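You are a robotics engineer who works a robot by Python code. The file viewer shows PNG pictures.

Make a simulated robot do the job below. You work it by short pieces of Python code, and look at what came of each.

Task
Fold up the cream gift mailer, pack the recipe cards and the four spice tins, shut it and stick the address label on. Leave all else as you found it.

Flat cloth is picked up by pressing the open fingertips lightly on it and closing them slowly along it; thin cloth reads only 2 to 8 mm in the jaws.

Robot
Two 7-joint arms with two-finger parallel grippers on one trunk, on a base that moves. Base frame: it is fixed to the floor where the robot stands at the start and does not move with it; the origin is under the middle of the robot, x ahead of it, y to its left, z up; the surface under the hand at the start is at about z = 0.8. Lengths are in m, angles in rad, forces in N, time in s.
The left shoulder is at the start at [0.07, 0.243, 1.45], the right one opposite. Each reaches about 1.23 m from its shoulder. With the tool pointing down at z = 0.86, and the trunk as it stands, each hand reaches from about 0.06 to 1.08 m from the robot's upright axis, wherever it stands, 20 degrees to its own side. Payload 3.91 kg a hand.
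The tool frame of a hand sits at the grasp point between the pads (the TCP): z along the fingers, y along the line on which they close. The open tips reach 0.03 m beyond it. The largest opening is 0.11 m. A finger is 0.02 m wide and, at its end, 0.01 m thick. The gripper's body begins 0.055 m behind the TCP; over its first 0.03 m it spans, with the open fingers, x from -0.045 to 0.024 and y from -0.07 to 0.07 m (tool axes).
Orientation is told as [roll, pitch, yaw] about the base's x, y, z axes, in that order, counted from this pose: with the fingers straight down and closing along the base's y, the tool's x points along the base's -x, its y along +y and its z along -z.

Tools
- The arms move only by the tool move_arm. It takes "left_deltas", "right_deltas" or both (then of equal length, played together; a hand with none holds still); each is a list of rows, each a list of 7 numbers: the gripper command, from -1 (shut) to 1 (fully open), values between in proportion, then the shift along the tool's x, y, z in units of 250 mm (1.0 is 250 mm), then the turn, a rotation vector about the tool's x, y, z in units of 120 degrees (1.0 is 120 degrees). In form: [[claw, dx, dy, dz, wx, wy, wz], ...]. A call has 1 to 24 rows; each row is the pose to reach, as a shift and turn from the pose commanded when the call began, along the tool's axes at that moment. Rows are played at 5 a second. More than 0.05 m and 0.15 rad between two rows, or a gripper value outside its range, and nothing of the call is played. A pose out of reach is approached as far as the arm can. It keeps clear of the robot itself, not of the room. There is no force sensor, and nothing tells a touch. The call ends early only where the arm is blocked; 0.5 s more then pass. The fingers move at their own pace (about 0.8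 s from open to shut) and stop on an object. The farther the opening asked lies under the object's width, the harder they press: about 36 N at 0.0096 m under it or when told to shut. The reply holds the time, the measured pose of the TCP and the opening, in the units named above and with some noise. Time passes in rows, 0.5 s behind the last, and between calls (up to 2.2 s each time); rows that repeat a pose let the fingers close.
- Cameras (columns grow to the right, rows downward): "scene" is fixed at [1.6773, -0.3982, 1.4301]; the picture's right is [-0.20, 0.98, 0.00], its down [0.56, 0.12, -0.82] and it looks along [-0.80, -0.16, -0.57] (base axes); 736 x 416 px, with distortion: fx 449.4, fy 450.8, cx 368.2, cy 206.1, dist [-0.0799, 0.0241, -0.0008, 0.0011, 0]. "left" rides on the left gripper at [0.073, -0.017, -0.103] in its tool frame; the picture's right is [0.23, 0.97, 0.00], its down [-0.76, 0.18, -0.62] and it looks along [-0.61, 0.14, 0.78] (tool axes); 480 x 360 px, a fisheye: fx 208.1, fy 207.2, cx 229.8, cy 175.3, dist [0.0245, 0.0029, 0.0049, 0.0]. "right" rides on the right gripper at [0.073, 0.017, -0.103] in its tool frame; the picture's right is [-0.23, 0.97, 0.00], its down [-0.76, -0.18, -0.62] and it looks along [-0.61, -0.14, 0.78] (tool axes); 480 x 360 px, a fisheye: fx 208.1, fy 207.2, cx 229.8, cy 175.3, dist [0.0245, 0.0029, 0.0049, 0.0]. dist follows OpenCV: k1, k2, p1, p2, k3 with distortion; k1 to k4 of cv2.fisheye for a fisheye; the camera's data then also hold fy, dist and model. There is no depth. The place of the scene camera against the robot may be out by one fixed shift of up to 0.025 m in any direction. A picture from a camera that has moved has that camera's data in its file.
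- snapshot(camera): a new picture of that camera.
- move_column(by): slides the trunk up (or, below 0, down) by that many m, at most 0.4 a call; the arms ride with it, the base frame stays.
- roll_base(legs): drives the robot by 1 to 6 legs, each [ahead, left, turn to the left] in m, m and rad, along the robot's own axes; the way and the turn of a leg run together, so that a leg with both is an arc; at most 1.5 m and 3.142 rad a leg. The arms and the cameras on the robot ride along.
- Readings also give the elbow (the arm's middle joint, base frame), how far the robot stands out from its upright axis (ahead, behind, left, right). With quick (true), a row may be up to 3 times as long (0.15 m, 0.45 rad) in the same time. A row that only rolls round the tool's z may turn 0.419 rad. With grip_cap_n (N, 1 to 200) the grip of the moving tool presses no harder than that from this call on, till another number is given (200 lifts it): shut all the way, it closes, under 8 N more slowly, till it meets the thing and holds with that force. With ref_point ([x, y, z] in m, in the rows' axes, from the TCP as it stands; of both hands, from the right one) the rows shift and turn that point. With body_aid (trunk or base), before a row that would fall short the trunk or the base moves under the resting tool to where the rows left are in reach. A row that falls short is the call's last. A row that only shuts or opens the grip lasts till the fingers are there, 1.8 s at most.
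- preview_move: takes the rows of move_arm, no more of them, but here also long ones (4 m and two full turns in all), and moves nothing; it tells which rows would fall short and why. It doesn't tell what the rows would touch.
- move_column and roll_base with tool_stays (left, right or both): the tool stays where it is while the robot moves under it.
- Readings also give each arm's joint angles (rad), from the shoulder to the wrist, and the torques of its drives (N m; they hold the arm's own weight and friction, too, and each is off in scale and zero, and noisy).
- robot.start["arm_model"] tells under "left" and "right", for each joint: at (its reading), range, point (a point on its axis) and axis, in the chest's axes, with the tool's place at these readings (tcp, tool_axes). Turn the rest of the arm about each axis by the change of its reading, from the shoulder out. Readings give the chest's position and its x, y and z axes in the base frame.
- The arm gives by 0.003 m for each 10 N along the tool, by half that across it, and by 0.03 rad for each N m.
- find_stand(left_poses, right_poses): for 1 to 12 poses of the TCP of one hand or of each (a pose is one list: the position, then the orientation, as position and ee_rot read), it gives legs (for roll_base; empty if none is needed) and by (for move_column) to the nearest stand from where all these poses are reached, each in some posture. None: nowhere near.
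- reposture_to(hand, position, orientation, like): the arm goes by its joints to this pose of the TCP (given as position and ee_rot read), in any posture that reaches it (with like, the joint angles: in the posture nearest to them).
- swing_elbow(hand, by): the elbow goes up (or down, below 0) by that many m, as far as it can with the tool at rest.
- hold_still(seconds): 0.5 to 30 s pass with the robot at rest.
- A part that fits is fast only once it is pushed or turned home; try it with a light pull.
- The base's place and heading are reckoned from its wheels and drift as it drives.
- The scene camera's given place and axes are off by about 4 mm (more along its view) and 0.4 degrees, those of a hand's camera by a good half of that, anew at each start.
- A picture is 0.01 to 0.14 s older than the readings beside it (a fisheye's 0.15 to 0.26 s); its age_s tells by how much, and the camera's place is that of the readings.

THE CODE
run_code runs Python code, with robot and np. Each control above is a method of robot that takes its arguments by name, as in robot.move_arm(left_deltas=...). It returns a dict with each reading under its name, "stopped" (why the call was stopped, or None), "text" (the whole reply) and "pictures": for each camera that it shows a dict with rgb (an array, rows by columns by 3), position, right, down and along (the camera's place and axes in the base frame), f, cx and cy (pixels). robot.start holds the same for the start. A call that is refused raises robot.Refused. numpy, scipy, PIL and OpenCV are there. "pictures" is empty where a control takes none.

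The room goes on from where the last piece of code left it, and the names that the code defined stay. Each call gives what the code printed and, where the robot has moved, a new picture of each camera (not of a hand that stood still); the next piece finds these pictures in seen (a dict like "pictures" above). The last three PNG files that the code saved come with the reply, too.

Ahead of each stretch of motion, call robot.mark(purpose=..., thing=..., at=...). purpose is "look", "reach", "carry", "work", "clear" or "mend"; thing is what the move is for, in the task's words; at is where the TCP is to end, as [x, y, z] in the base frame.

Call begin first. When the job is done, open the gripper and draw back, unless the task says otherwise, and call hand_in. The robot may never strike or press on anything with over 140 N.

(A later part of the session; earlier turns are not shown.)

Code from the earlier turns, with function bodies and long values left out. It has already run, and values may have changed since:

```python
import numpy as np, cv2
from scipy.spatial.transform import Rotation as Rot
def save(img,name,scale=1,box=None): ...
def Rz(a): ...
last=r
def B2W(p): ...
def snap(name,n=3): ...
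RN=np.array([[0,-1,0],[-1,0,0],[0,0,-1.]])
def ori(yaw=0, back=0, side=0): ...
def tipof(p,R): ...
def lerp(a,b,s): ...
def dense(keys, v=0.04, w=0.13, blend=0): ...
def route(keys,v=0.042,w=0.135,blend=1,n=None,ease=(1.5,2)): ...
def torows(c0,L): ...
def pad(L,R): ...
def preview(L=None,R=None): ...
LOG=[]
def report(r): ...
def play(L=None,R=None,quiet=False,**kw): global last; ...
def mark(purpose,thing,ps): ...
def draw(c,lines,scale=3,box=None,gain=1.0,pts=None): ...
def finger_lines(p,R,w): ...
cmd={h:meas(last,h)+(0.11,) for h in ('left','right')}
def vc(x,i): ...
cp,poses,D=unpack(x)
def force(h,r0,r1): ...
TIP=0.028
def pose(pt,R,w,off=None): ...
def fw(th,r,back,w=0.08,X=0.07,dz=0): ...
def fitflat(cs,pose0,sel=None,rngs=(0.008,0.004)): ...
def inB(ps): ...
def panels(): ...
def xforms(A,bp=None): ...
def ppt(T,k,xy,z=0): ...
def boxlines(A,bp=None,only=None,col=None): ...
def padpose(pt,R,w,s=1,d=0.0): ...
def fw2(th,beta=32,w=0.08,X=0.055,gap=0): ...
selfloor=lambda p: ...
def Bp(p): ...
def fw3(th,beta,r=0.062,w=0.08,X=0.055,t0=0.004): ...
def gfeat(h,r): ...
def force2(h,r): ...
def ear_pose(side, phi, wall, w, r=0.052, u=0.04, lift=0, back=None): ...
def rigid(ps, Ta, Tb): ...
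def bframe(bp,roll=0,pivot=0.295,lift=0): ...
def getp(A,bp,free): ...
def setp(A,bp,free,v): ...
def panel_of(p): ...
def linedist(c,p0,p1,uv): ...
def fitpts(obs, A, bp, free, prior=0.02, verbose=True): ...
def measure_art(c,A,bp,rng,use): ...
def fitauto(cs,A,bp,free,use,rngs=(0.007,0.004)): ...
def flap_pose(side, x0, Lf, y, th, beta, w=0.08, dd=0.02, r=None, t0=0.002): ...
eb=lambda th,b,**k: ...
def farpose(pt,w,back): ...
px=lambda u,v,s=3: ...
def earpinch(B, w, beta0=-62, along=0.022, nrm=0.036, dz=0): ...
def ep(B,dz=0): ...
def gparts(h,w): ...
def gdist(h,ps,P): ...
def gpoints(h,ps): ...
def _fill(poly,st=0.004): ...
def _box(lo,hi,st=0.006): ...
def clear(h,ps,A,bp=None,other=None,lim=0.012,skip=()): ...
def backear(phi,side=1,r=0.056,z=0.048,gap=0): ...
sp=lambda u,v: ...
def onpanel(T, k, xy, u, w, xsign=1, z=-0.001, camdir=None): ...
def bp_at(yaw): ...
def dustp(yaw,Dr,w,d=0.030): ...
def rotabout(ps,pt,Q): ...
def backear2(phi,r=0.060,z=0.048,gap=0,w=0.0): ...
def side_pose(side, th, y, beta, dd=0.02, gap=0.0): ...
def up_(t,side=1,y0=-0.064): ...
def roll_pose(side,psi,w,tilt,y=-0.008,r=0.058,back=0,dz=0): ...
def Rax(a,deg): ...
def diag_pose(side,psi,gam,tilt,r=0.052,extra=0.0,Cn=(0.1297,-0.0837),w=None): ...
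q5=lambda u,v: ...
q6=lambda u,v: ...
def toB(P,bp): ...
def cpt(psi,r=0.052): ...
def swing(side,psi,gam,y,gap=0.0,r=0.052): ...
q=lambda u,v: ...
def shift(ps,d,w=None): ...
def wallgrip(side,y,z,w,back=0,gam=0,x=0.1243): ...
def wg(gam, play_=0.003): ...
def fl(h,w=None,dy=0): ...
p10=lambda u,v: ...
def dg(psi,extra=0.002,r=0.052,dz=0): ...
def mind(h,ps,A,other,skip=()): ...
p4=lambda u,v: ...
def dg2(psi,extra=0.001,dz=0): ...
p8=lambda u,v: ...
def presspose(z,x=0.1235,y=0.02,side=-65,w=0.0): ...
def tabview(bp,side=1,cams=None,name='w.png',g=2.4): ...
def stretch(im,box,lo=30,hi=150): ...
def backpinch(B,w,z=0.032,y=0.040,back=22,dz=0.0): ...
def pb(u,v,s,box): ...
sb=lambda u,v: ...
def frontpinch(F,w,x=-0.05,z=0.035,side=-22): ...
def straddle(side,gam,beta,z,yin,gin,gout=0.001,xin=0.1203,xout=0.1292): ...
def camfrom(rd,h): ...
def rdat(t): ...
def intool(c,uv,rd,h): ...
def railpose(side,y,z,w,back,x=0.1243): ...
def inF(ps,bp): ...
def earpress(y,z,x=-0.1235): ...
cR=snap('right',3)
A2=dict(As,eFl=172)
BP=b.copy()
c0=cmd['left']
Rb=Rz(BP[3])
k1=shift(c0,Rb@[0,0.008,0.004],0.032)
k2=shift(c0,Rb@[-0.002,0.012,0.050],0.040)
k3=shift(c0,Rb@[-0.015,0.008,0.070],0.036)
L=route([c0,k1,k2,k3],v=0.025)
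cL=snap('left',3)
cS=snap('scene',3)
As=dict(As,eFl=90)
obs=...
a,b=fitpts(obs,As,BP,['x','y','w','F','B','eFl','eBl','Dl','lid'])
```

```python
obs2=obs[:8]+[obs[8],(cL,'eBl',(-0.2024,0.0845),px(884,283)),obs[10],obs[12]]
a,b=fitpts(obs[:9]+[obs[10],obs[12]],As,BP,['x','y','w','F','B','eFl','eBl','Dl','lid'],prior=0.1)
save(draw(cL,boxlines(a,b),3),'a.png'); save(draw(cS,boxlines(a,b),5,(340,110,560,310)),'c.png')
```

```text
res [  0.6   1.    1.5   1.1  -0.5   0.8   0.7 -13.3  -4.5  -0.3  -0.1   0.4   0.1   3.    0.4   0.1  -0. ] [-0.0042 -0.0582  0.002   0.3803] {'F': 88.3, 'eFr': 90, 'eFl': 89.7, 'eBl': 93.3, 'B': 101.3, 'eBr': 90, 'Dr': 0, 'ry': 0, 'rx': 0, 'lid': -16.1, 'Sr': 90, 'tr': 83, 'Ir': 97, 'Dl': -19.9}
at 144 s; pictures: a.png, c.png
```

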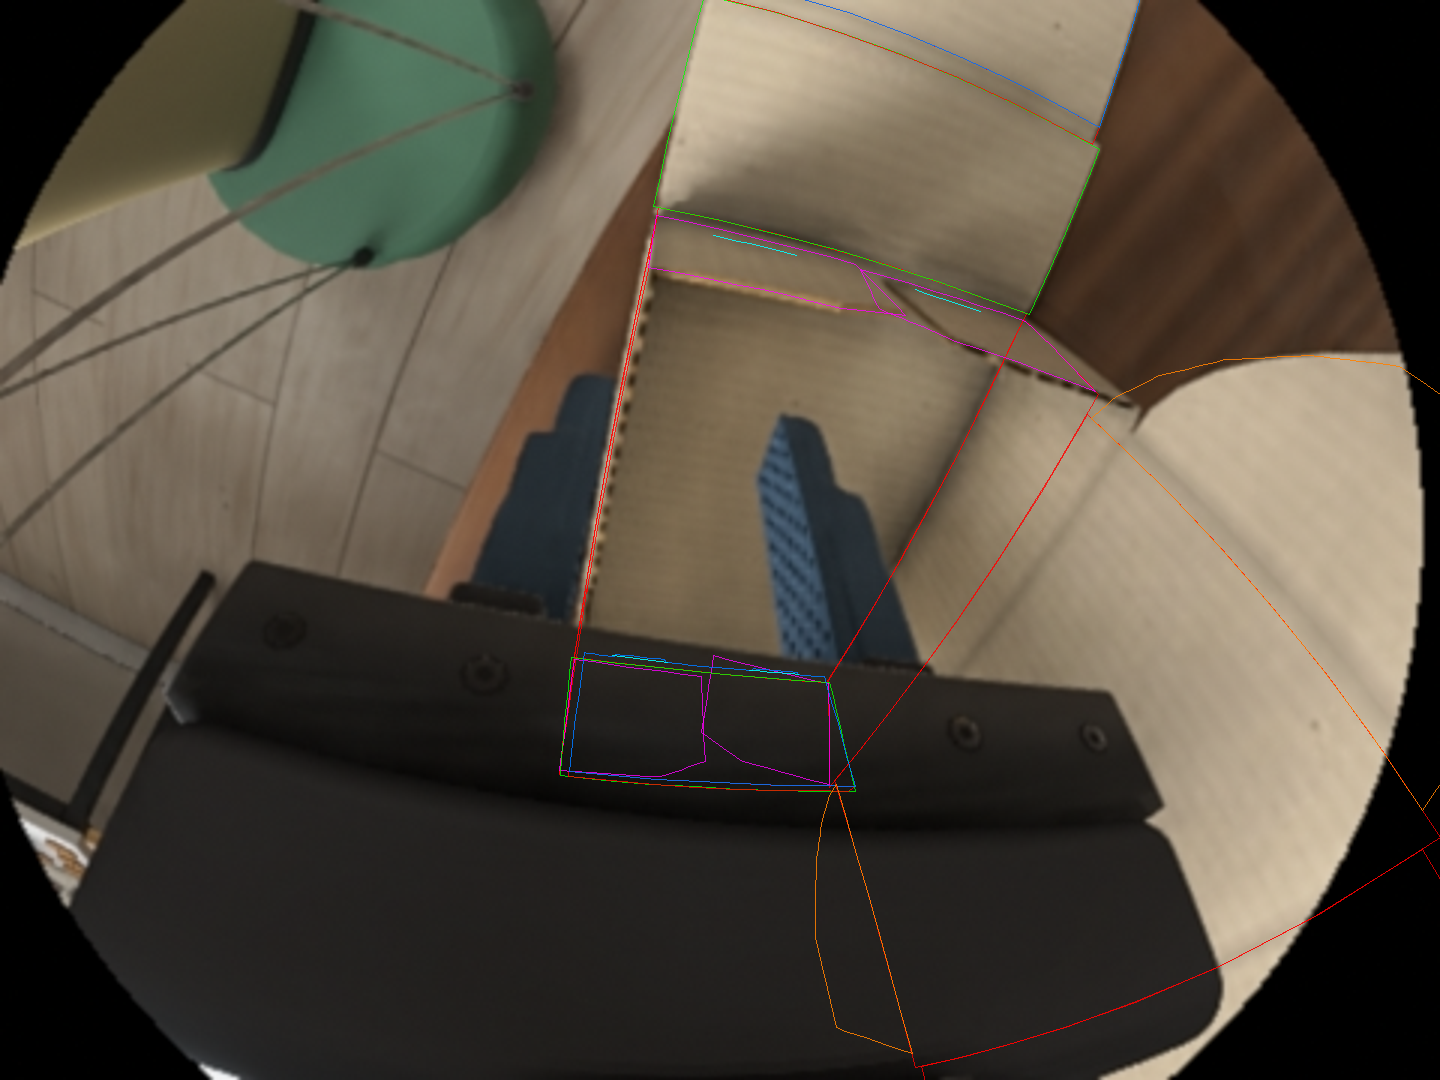

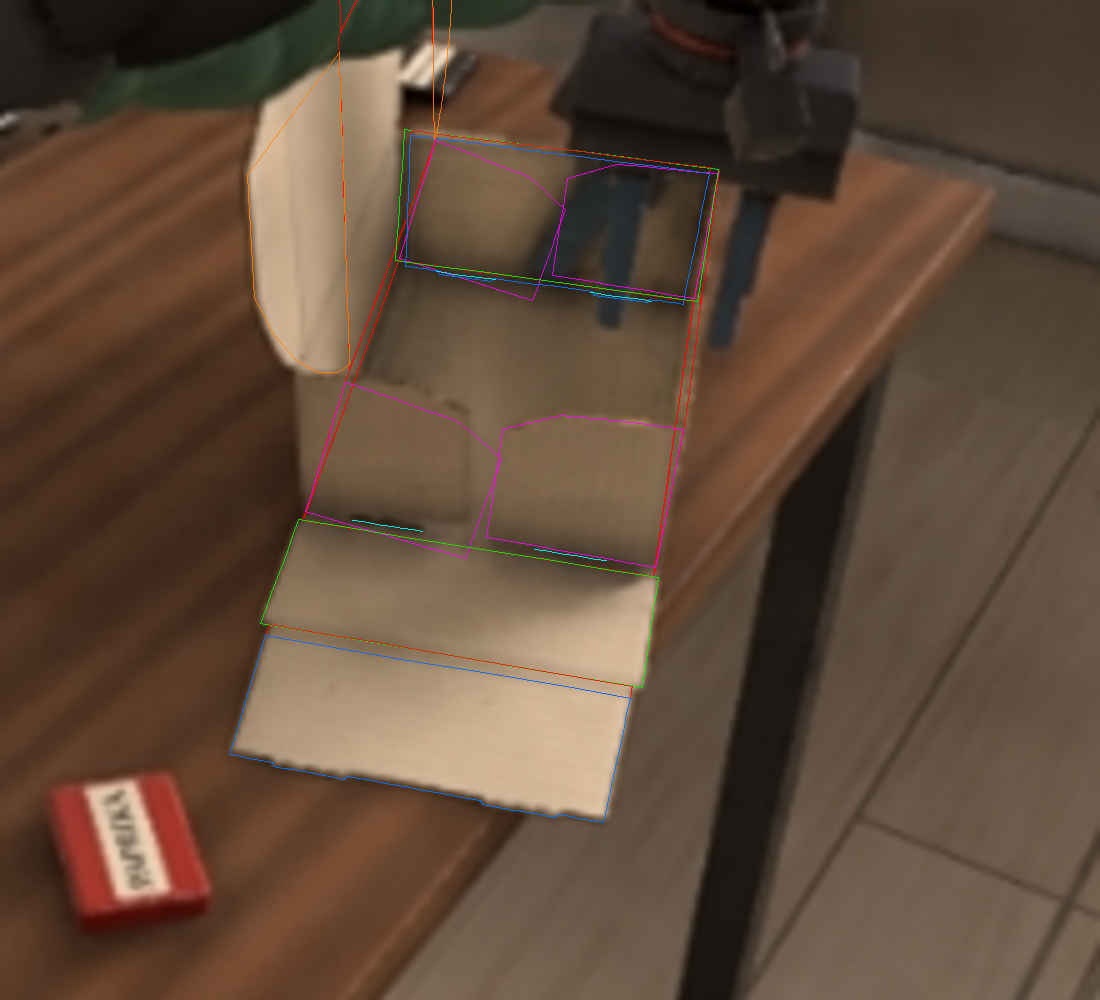

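```python
o=obs[:8]+[(cL,'eBl',(-0.2024,0.144),px(947,340)),(cL,'eBl',(-0.2024,0.0845),px(884,283)),obs[10],obs[12]]
a,b=fitpts(o,As,BP,['x','y','w','F','B','eFl','eBl','Dl','lid'],prior=0.1)
save(draw(cL,boxlines(a,b),3),'a.png'); save(draw(cS,boxlines(a,b),5,(340,110,560,310)),'c.png')
for i,(cm,r) in enumerate(LOG):
    p,R,w=cm['right']; print(i,round(r['clock'],1),toB(tipof(p,R),BP).round(3),round(w,3),r['right_grip_width'],np.degrees(Rot.from_matrix(R@RN.T).as_euler('zxy')).round(0))
```

```text
res [ 1.   0.5  1.   0.8 -0.8  1.4  0.2  1.4  0.7 -0.4 -0.1  0.6  0.2 -0.2  0.3 -2.3 -0.9  0.1  0. ] [-0.0051 -0.0571  0.002   0.3855] {'F': 87.8, 'eFr': 90, 'eFl': 89.9, 'eBl': 92.4, 'B': 86.3, 'eBr': 90, 'Dr': 0, 'ry': 0, 'rx': 0, 'lid': 8.4, 'Sr': 90, 'tr': 83, 'Ir': 97, 'Dl': -19.5}
0 11.1 [[ 0.044 -0.095  0.032]] 0.08 0.0797 [90.  3.  0.]
1 12.5 [[ 0.045 -0.093  0.   ]] 0.08 0.0797 [90.  3.  0.]
2 13.1 [[ 0.045 -0.092 -0.003]] 0.08 0.0796 [90.  3.  0.]
3 15.9 [[ 0.077 -0.012  0.07 ]] 0.08 0.0797 [90. 15. -0.]
4 17.4 [[ 0.027 -0.085 -0.002]] 0.08 0.0802 [90.  2.  0.]
5 18.2 [[ 0.031 -0.075 -0.002]] 0.08 0.0807 [90.  2.  0.]
6 19.6 [[ 0.037 -0.06   0.046]] 0.08 0.08 [90.  8.  0.]
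7 21.5 [[ 0.018 -0.161  0.037]] 0.08 0.08 [90. 40. -0.]
8 22.9 [[ 0.02  -0.149  0.004]] 0.08 0.08 [94. 35.  0.]
9 25.3 [[ 0.055 -0.053  0.082]] 0.08 0.0802 [96. 32.  3.]
10 27.0 [[ 0.05  -0.075  0.076]] 0.08 0.0802 [98. 32.  4.]
11 28.1 [[ 0.041 -0.11   0.041]] 0.08 0.0801 [98. 32.  4.]
12 31.0 [[0.074 0.011 0.026]] 0.08 0.0789 [97. 22.  3.]
13 32.8 [[ 0.049 -0.081  0.076]] 0.08 0.0799 [98. 32.  4.]
14 36.9 [[ 0.072 -0.087  0.04 ]] 0.012 0.0123 [98.  8.  1.]
15 39.5 [[ 0.078 -0.136  0.062]] 0.0 0.0095 [91.  8.  6.]
16 42.9 [[ 0.073 -0.134  0.038]] 0.0 0.0095 [91.  8.  0.]
17 45.8 [[ 0.029 -0.102 -0.001]] 0.11 0.1096 [91. -5. -0.]
18 49.1 [[ 0.029 -0.102 -0.001]] 0.11 0.1098 [91. -5. -0.]
19 52.1 [[ 0.029 -0.102 -0.003]] 0.11 0.1097 [91. -5. -0.]
20 56.2 [[0.223 0.005 0.046]] 0.0 0.0 [ 1. -1. 50.]
21 59.0 [[ 0.109 -0.006  0.046]] 0.0 0.0 [ 1. 27.  7.]
22 61.5 [[ 0.224 -0.102  0.076]] 0.02 0.02 [ 4. 27. 19.]
23 64.1 [[ 0.105 -0.086  0.171]] 0.04 0.0401 [67. 57. 62.]
24 68.7 [[ 0.154 -0.024  0.171]] 0.0 0.0022 [ 96. -19.  74.]
25 72.8 [[ 0.155 -0.084  0.046]] 0.0 0.0 [66. 24. 43.]
26 76.2 [[ 0.069 -0.026  0.046]] 0.0 0.0 [-11.  27.  -5.]
27 79.8 [[ 0.218 -0.248 -0.027]] 0.0 0.0 [-8.  6. 40.]
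28 83.2 [[ 0.1   -0.116  0.14 ]] 0.0 0.0 [-9.  5. 28.]
29 85.6 [[ 0.072 -0.097  0.077]] 0.086 0.0867 [-10.   0.   1.]
30 87.1 [[ 0.071 -0.096  0.032]] 0.037 0.0577 [-10.   0.   0.]
31 89.0 [[ 0.067 -0.094  0.047]] 0.057 0.0572 [-10.   0.   0.]
32 90.6 [[ 0.076 -0.103  0.025]] 0.024 0.0289 [-10.   0.   0.]
33 95.3 [[ 0.041 -0.137  0.037]] 0.062 0.0632 [-58.   0.   0.]
34 96.5 [[ 0.044 -0.152  0.029]] 0.032 0.0325 [-58.   0.   0.]
35 97.5 [[ 0.045 -0.156  0.025]] 0.012 0.0256 [-58.   0.   0.]
36 99.8 [[ 0.104 -0.068  0.016]] 0.017 0.0223 [-11.  18.  -3.]
37 100.8 [[ 0.11  -0.075  0.025]] 0.04 0.0402 [-11.  18.  -3.]
38 103.1 [[ 0.105 -0.073  0.036]] 0.06 0.06 [-39.   0.   0.]
39 105.3 [[ 0.116 -0.083  0.028]] 0.023 0.0243 [-39.   0.   0.]
40 106.1 [[ 0.117 -0.084  0.026]] 0.004 0.0157 [-39.   0.   0.]
41 109.5 [[ 0.117 -0.084  0.026]] 0.004 0.0152 [-39.   0.   0.]
42 110.9 [[ 0.117 -0.084  0.026]] 0.013 0.0155 [-39.   0.   0.]
43 112.0 [[ 0.117 -0.084  0.028]] 0.019 0.0188 [-39.   0.   0.]
44 113.9 [[ 0.117 -0.084  0.028]] 0.016 0.0163 [-39.   0.   0.]
45 116.0 [[ 0.117 -0.084  0.028]] 0.018 0.019 [-39.   0.   0.]
46 119.1 [[ 0.117 -0.084  0.027]] 0.013 0.0157 [-39.   0.   0.]
47 122.9 [[ 0.117 -0.084  0.026]] 0.006 0.0134 [-39.   0.   0.]
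48 124.6 [[ 0.117 -0.084  0.026]] 0.006 0.0132 [-39.   0.   0.]
49 127.4 [[ 0.128 -0.02   0.018]] 0.01 0.0109 [20. 17.  6.]
50 128.7 [[ 0.128 -0.011 -0.005]] 0.006 0.0099 [24. 17.  7.]
51 129.8 [[ 0.128 -0.011 -0.011]] 0.01 0.0119 [24. 17.  7.]
52 130.7 [[ 0.127  0.003 -0.007]] 0.006 0.0109 [25. 24. 11.]
53 131.3 [[ 0.127  0.    -0.007]] 0.013 0.0137 [25. 23. 10.]
54 132.6 [[ 0.127 -0.001  0.015]] 0.021 0.0211 [25. 22. 10.]
55 136.3 [[ 0.127 -0.002 -0.009]] 0.007 0.0102 [24. 21.  9.]
56 136.9 [[ 0.13  0.   -0.01]] 0.011 0.0129 [25. 23.  8.]
57 138.9 [[ 0.128 -0.    -0.002]] 0.0 0.0095 [24. 22. 10.]
58 142.1 [[ 0.128 -0.    -0.002]] 0.0 0.0089 [24. 22. 10.]
59 143.8 [[ 0.128 -0.    -0.002]] 0.0 0.0088 [24. 22. 10.]
at 144 s; pictures: a.png, c.png
```

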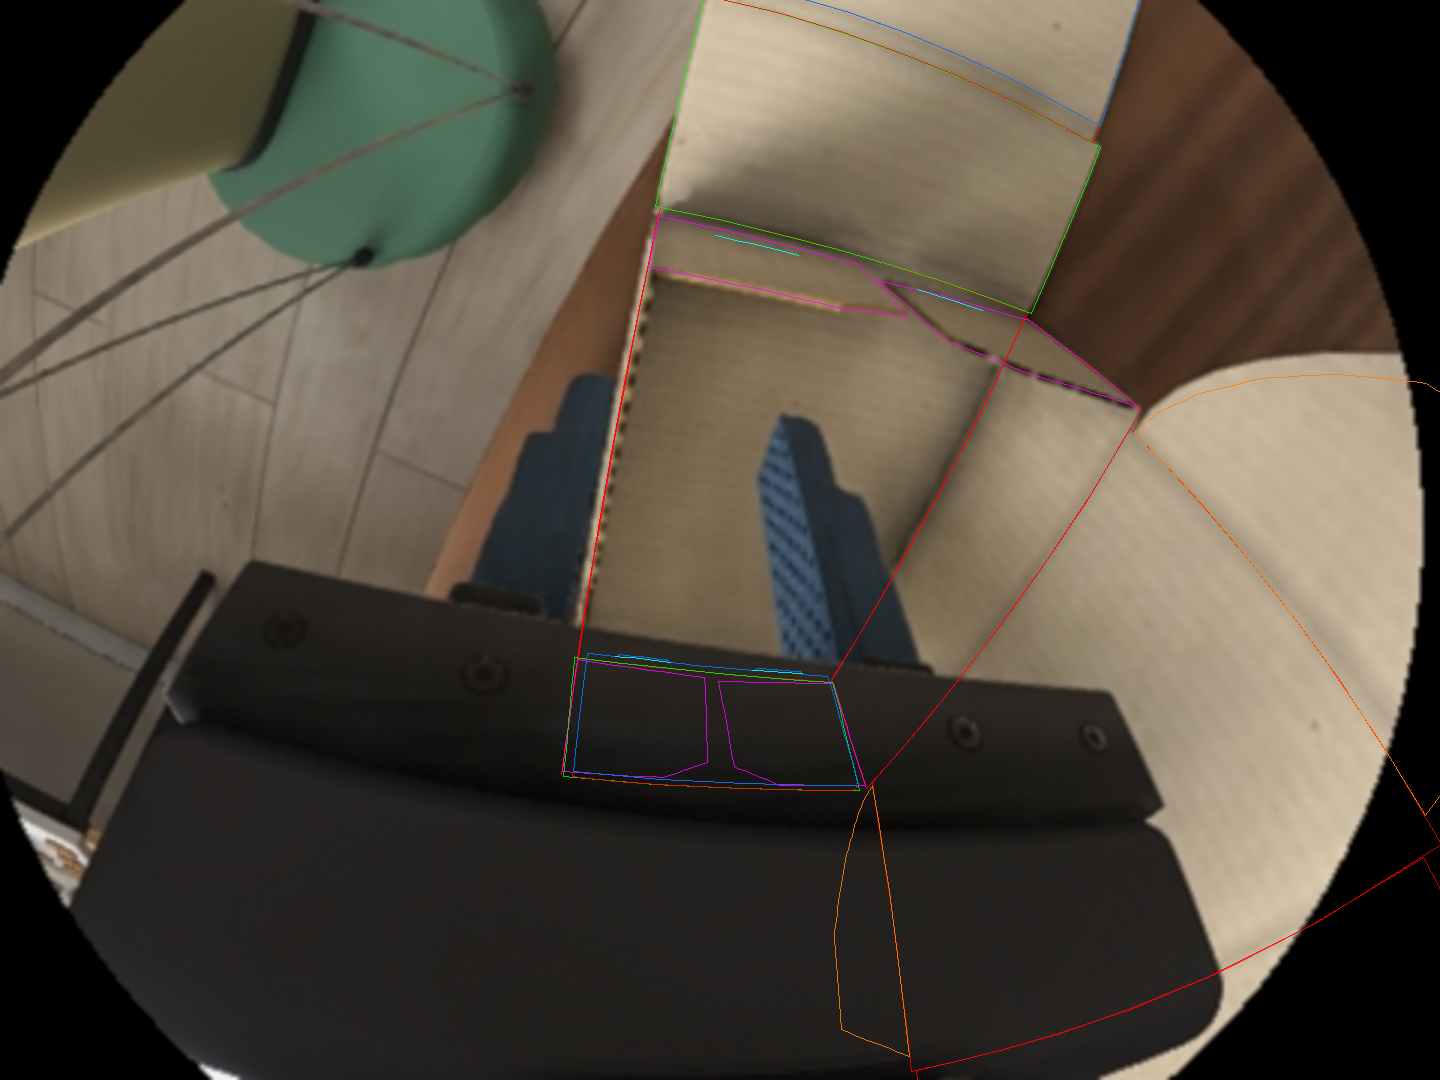

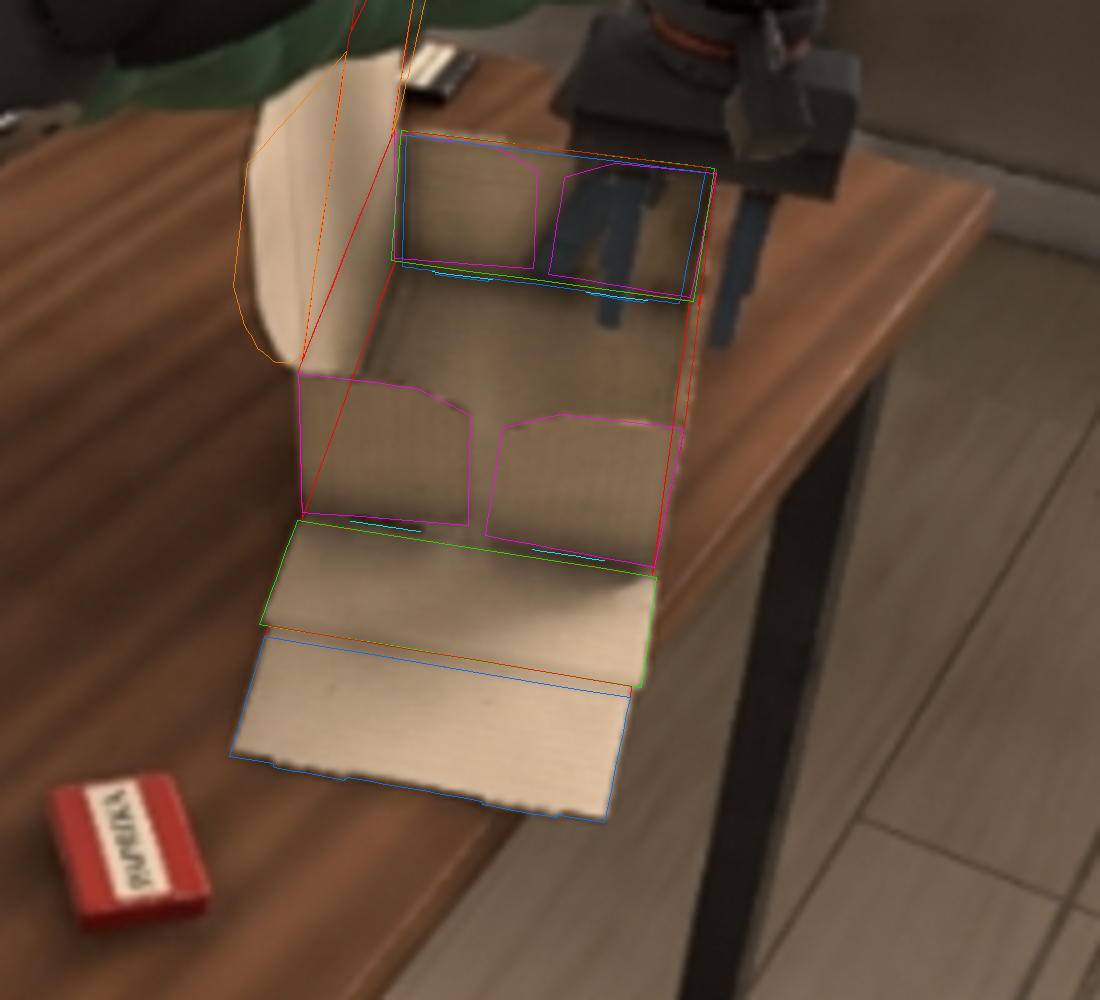

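```python
o2=o+[(cS,'Dl',((-0.189,0.234),(-0.189,0.29)),pb(251,260,5,(340,110))),(cS,'Dl',((-0.16,0.189),(-0.176,0.21)),pb(270,345,5,(340,110)))]
a,b=fitpts(o2,As,BP,['x','y','w','F','B','eFl','eBl','Dl','lid'],prior=0.1)
As,BP=a,b; Rb=Rz(BP[3])
def sp(th,y,beta,back,dd=0.022,gap=0.0,side=-1):
    t=np.radians(th); h=np.array([side*D['fx'],y,0.0012]); e=np.array([side*np.cos(t),0,np.sin(t)]); n=np.array([side*np.sin(t),0,-np.cos(t)])
    R=ori(0,back,side*beta); Lf=D['si']-D['fx']
    if th<=90-beta: return inB(pose(h+Lf*e+(0.0015+gap)*n,R,0.0,(0,side*0.0115,TIP-dd)))
    return inB(pose(h+(Lf-dd)*e+(0.0015+gap)*n,R,0.0,(0,side*0.009,TIP)))
def upL(t): return sp(t,np.interp(t,[25,80],[-0.062,-0.012]),np.interp(t,[0,60,90],[40,35,26]),np.interp(t,[45,90],[0,10]))
c0=cmd['left']
u0=sp(0,-0.062,40,0,gap=0.004)
pre=shift(u0,-0.045*u0[1][:,2]+Rb@[-0.006,0,0])
mid=lerp(c0,pre,0.55); mid=shift(mid,[0,0,0.035],0.01)
La=route([c0,mid,pre,u0],ease=(1.5,1))
print(len(La)); preview(La)
for i,p in enumerate(La): print(i,toB(tipof(p[0],p[1]),BP).round(3),clear('left',p,As,BP,cmd['right']))
ts=[0,6,12,20,30,40,50,60,70,80,90]
for t in ts:
    p=upL(t); print(t,toB(tipof(p[0],p[1]),BP).round(3),clear('left',p,dict(As,Sl=t),BP,cmd['right']))
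for psi,w,tilt in [(0,0,26),(20,0.0,24),(40,0.02,20),(60,0.05,12),(80,0.072,5),(100,0.078,0),(120,0.072,0),(140,0.056,0),(160,0.034,0),(175,0.017,0)]:
    p=roll_pose(-1,psi,w,tilt,y=-0.008,r=0.064,back=np.interp(psi,[0,70],[10,23])); print(psi,toB(tipof(p[0],p[1]),BP).round(3),clear('left',p,dict(As,Sl=90,tl=psi/2,Il=psi/2),BP,cmd['right']))
```

```text
res [ 0.7  1.3  1.2  0.8 -0.7  0.8  0.9  0.7  1.5 -0.3 -0.1  0.5  0.2 -0.3  0.2 -2.6 -1.1  2.9 -0.5  0.7  0.8] [-0.0041 -0.0581  0.002   0.3788] {'F': 88.1, 'eFr': 90, 'eFl': 89.6, 'eBl': 91.9, 'B': 86.1, 'eBr': 90, 'Dr': 0, 'ry': 0, 'rx': 0, 'lid': 3.3, 'Sr': 90, 'tr': 83, 'Ir': 97, 'Dl': -8.4}
15
every row is in reach
0 [[-0.1   -0.064  0.109]] []
1 [[-0.117 -0.064  0.105]] []
2 [[-0.135 -0.065  0.102]] []
3 [[-0.153 -0.066  0.098]] []
4 [[-0.171 -0.066  0.095]] []
5 [[-0.189 -0.067  0.091]] []
6 [[-0.207 -0.067  0.088]] []
7 [[-0.225 -0.067  0.081]] []
8 [[-0.243 -0.066  0.068]] []
9 [[-0.261 -0.066  0.053]] []
10 [[-0.279 -0.065  0.039]] []
11 [[-0.297 -0.064  0.025]] []
12 [[-0.315 -0.063  0.011]] []
13 [[-0.305 -0.062 -0.016]] ['Il/tip- 4']
14 [[-0.29  -0.062 -0.031]] ['Il/fin- -0']
0 [[-0.29  -0.062 -0.027]] ['Il/tip- -1']
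6 [[-0.289 -0.062 -0.009]] ['Il/tip- -0']
12 [[-0.287 -0.062  0.008]] ['Il/tip- -0']
20 [[-0.281 -0.062  0.031]] ['Il/tip- 0']
30 [[-0.269 -0.057  0.057]] ['Il/tip- 1']
40 [[-0.253 -0.048  0.081]] ['Il/tip- 1']
50 [[-0.233 -0.039  0.102]] ['Il/tip- 1']
60 [[-0.209 -0.03   0.119]] ['Il/tip- -1']
70 [[-0.187 -0.021  0.131]] ['Il/tip- -1']
80 [[-0.162 -0.012  0.138]] ['Il/tip- -1']
90 [[-0.137 -0.012  0.141]] ['Il/tip- -1']
0 [[-0.137 -0.008  0.147]] ['Il/tip- -1']
20 [[-0.114 -0.008  0.144]] ['Il/tip- -1']
40 [[-0.103 -0.008  0.13 ]] ['Il/tip- -1']
60 [[-0.102 -0.008  0.113]] ['Il/tip- -1']
80 [[-0.102 -0.008  0.094]] ['Il/tip- -2']
100 [[-0.101 -0.008  0.075]] ['Il/tip- -2']
120 [[-0.103 -0.008  0.053]] ['Sl/tip+ 12', 'tl/fin+ 12', 'Il/tip- -1']
140 [[-0.108 -0.008  0.034]] ['eFl/tip+ 11', 'Sl/fin+ 9', 'tl/fin+ 9', 'Il/tip- -1']
160 [[-0.116 -0.008  0.021]] ['eFl/tip+ 8', 'eBl/tip+ 12', 'Sl/fin+ 6', 'tl/fin+ 6', 'Il/tip- -0']
175 [[-0.123 -0.008  0.016]] ['eFl/rail 5', 'eBl/tip- 10', 'Sl/rail 3', 'tl/rail 3', 'Il/tip- 0']
at 144 s; pictures: scene
```

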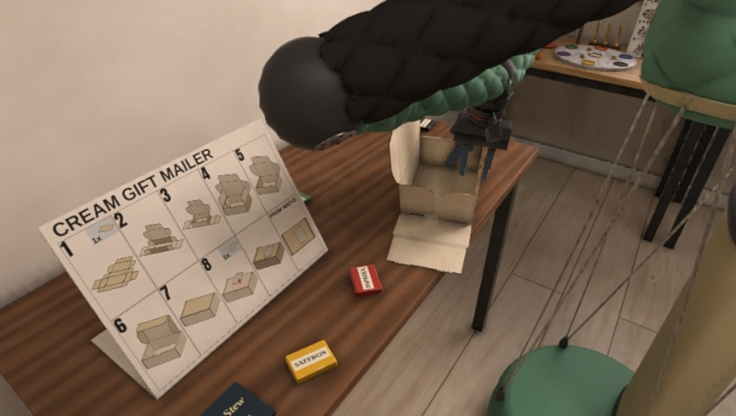

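```python
def sp(th,y,beta,back,w=0.0,dd=0.022,gap=0.0,side=-1):
    t=np.radians(th); h=np.array([side*D['fx'],y,0.0012]); e=np.array([side*np.cos(t),0,np.sin(t)]); n=np.array([side*np.sin(t),0,-np.cos(t)])
    R=ori(0,back,side*beta); Lf=D['si']-D['fx']
    if th<=90-beta: return inB(pose(h+Lf*e+(0.0015+gap)*n,R,w,(0,side*(w/2+0.0115),TIP-dd)))
    return inB(pose(h+(Lf-dd)*e+(0.0015+gap)*n,R,w,(0,side*(w/2+0.009),TIP)))
def upL(t): return sp(t,np.interp(t,[25,80],[-0.062,-0.010]),np.interp(t,[0,60,90],[40,35,26]),np.interp(t,[45,90],[0,10]),w=np.interp(t,[55,90],[0,0.05]))
u0=sp(0,-0.062,40,0,gap=0.006)
pre=shift(u0,-0.045*u0[1][:,2]+Rb@[-0.008,0,0])
mid=lerp(c0,pre,0.55); mid=shift(mid,[0,0,0.035],0.01)
La=route([c0,mid,pre,u0],ease=(1.5,1.5))
print([clear('left',p,As,BP) for p in La[-4:]])
Lb=route([u0]+[upL(t) for t in [5,12,20,30,40,50,60,70,80,90]],v=0.026,ease=(2,2),blend=0.5)
print(len(La),len(Lb)); preview(La+Lb)
mark('reach','cream gift mailer: left side flap',La[-1]); play(La,quiet=True)
mark('work','cream gift mailer: raise left side wall',Lb[-1]); play(Lb)
cL=snap('left',3); cS=snap('scene',3); cR=snap('right',2)
A2=dict(As,Sl=90)
save(draw(cL,boxlines(A2,BP),3),'a.png'); save(draw(cS,boxlines(A2,BP),5,(340,90,560,290)),'c.png'); save(cR['rgb'],'b.png',2)
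```

```text
[[], [], ['Il/tip- 5'], ['Il/fin- -2']]
16 12
every row is in reach
left tip [-0.1488 -0.1285  0.1289] err mm [ 0.2 -2.1 -2.8] rot [ 0.2  0.  -0.1] w 0.0494 elb [-0.67 -0.39  0.45] 
   q [0.599, 1.159, -1.393, 2.4, 0.525, -0.946, 1.761] tq [27.68, 13.21, 16.55, 20.97, 0.13, -0.09, -0.3]
right tip [ 0.1143 -0.0096  0.011 ] err mm [ 1.3  0.9 11.7] rot [-1.7 -1.4  0. ] w 0.0088 elb [ 0.6  -0.1   0.42] 
   q [1.035, 0.695, -1.909, 2.037, 0.452, -1.108, 1.363] tq [22.94, 10.6, 2.88, 1.39, -2.08, 0.2, 0.39]
t 150.9 stopped None chest [ 0.06  -0.562  0.649] {"left joints allow a turn about the tool's z of": [5.411, -2.618]}
at 151 s; pictures: scene, left, a.png, c.png, b.png
```

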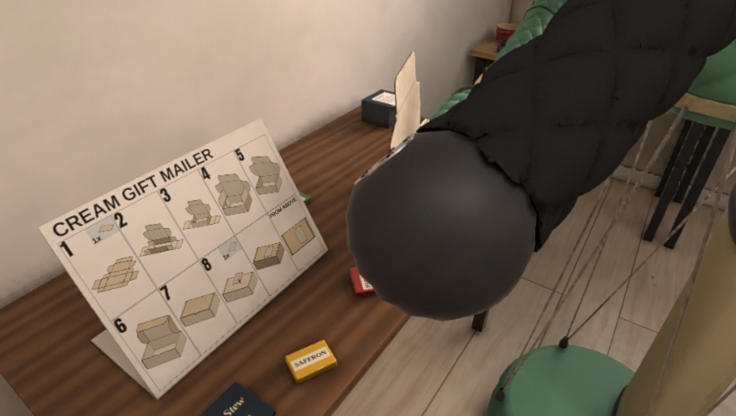

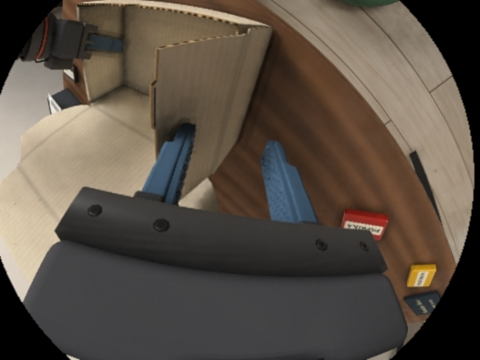

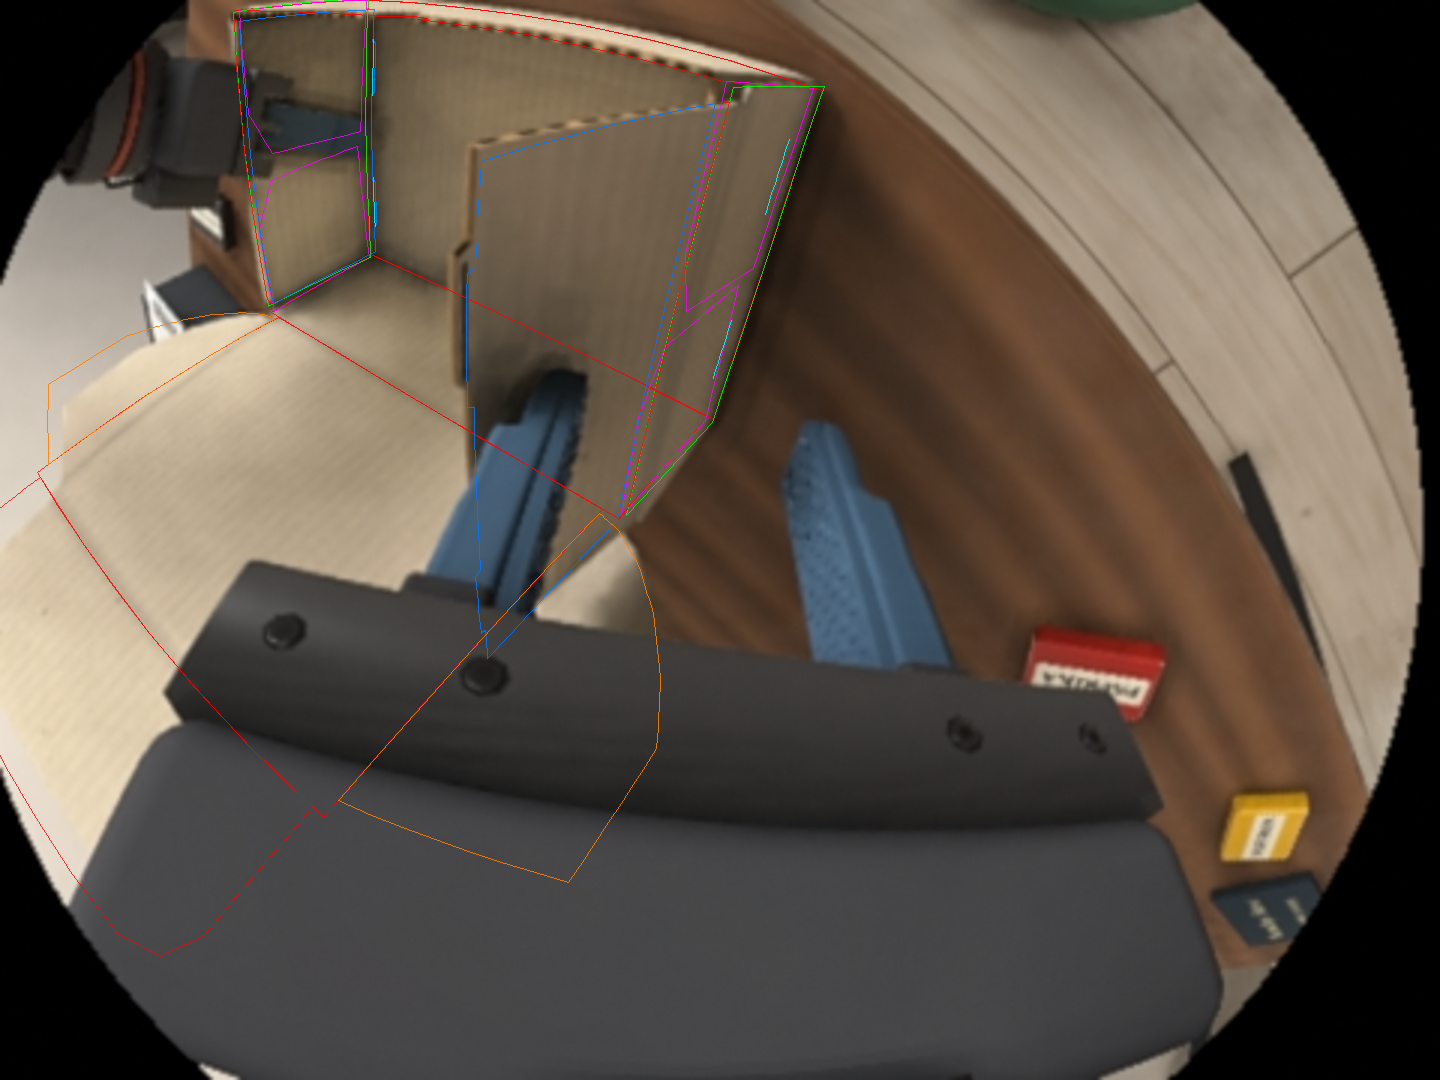

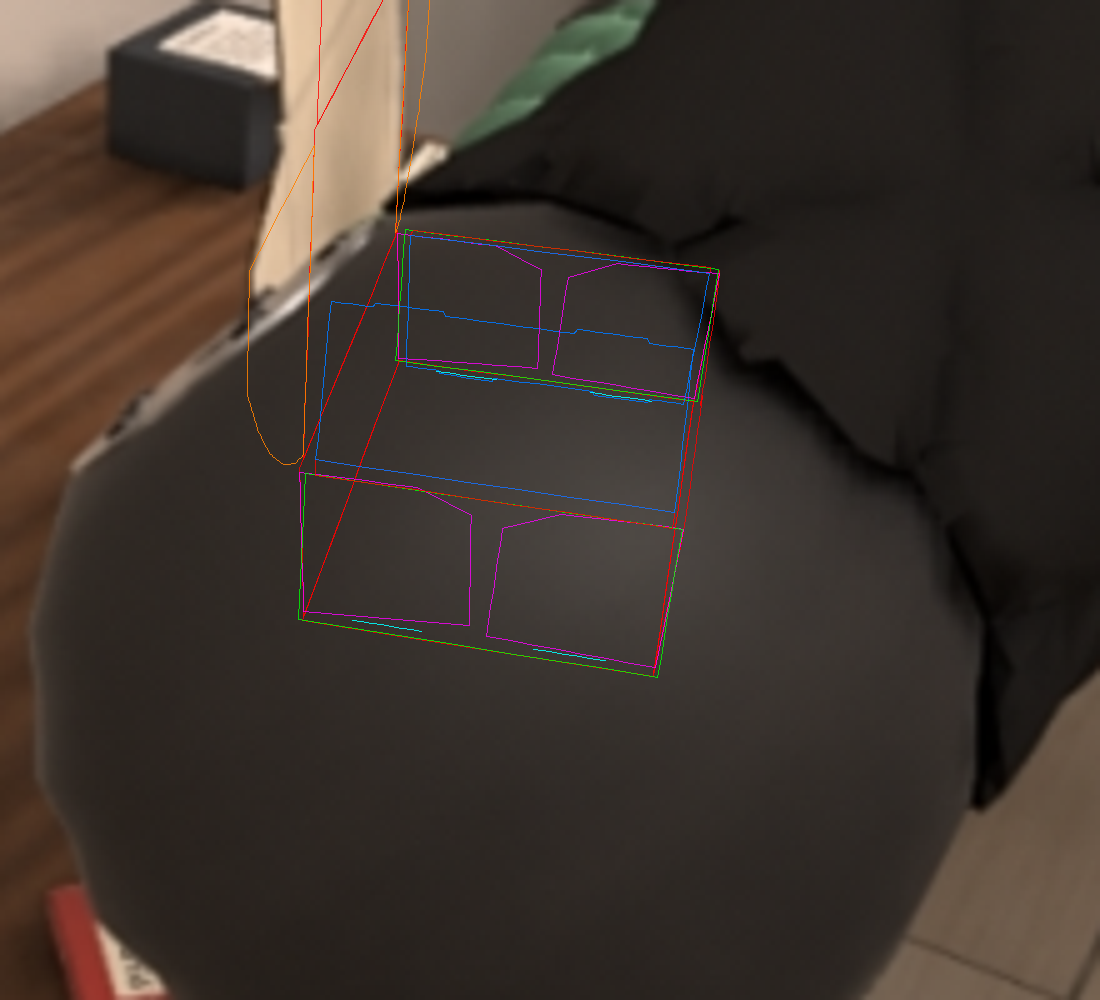

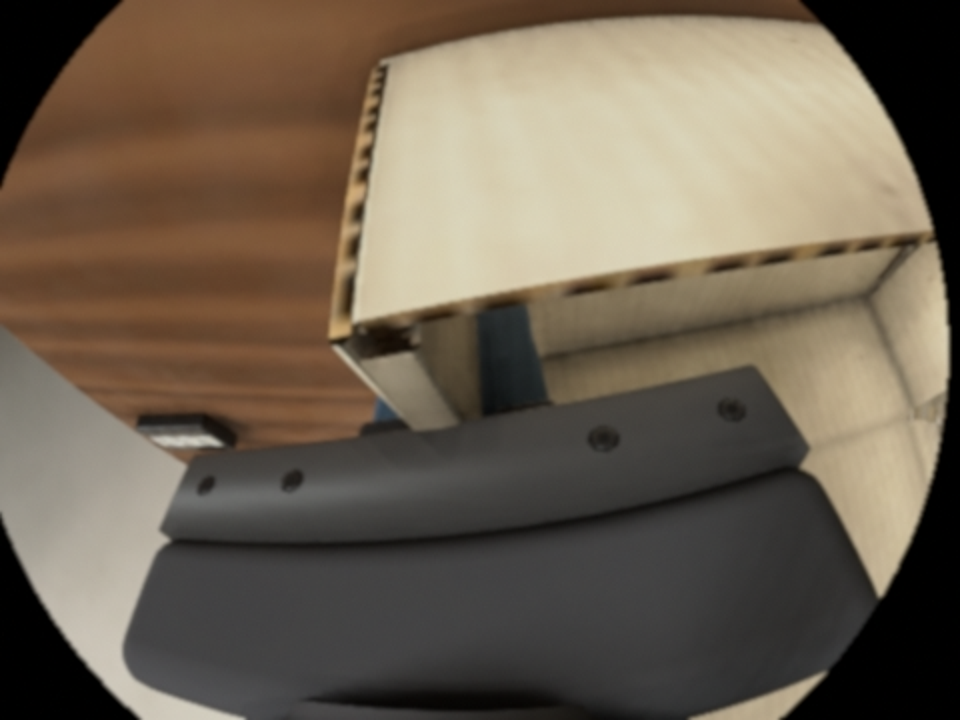

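```python
c0=cmd['left']
K=[c0]
for psi,w,tilt in [(20,0.068,23),(40,0.078,18),(60,0.080,11),(80,0.080,5),(100,0.078,0),(115,0.073,0),(130,0.063,0),(145,0.048,0),(160,0.032,0)]:
    K.append(roll_pose(-1,psi,w,tilt,y=-0.009,r=np.interp(psi,[0,160],[0.055,0.062]),back=np.interp(psi,[0,70],[10,23])))
Lc=route(K,v=0.016,ease=(1.5,2),blend=0.5)
print(len(Lc),[round(p[2],3) for p in Lc]); preview(Lc)
mark('work','cream gift mailer: roll left inner wall',Lc[-1]); play(Lc)
print(force2('left',last),force2('right',last))
cL=snap('left',3); cR=snap('right',2)
A2=dict(As,Sl=90,tl=80,Il=80)
save(draw(cL,boxlines(A2,BP),3),'a.png'); save(cR['rgb'],'b.png',3)
```

```text
11 [np.float64(0.056), np.float64(0.071), np.float64(0.078), np.float64(0.08), np.float64(0.08), np.float64(0.079), np.float64(0.075), np.float64(0.068), np.float64(0.053), np.float64(0.038), 0.032]
every row is in reach
left tip [-0.1058 -0.1106  0.024 ] err mm [ 2.3 -1.6 -1. ] rot [0.2 0.  0.1] w 0.0299 elb [-0.56 -0.31  0.31] 
   q [0.583, 0.799, -1.517, 2.201, 0.225, -1.545, 1.808] tq [30.59, 8.63, 15.18, 20.61, 0.21, -0.92, -0.3]
right tip [ 0.1143 -0.0096  0.011 ] err mm [ 1.4  0.9 11.7] rot [-1.8 -1.3  0.1] w 0.0088 elb [ 0.6  -0.11  0.41] 
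   q [1.035, 0.691, -1.909, 2.035, 0.45, -1.11, 1.363] tq [26.34, 10.9, 0.28, 2.11, 1.84, -0.62, -0.69]
t 153.5 stopped None chest [ 0.062 -0.561  0.649] {"left joints allow a turn about the tool's z of": [5.585, -2.443]}
[ 1.2 -1.1  3.1] [-2.8 -0.2 24. ]
at 153 s; pictures: scene, left, a.png, b.png
```

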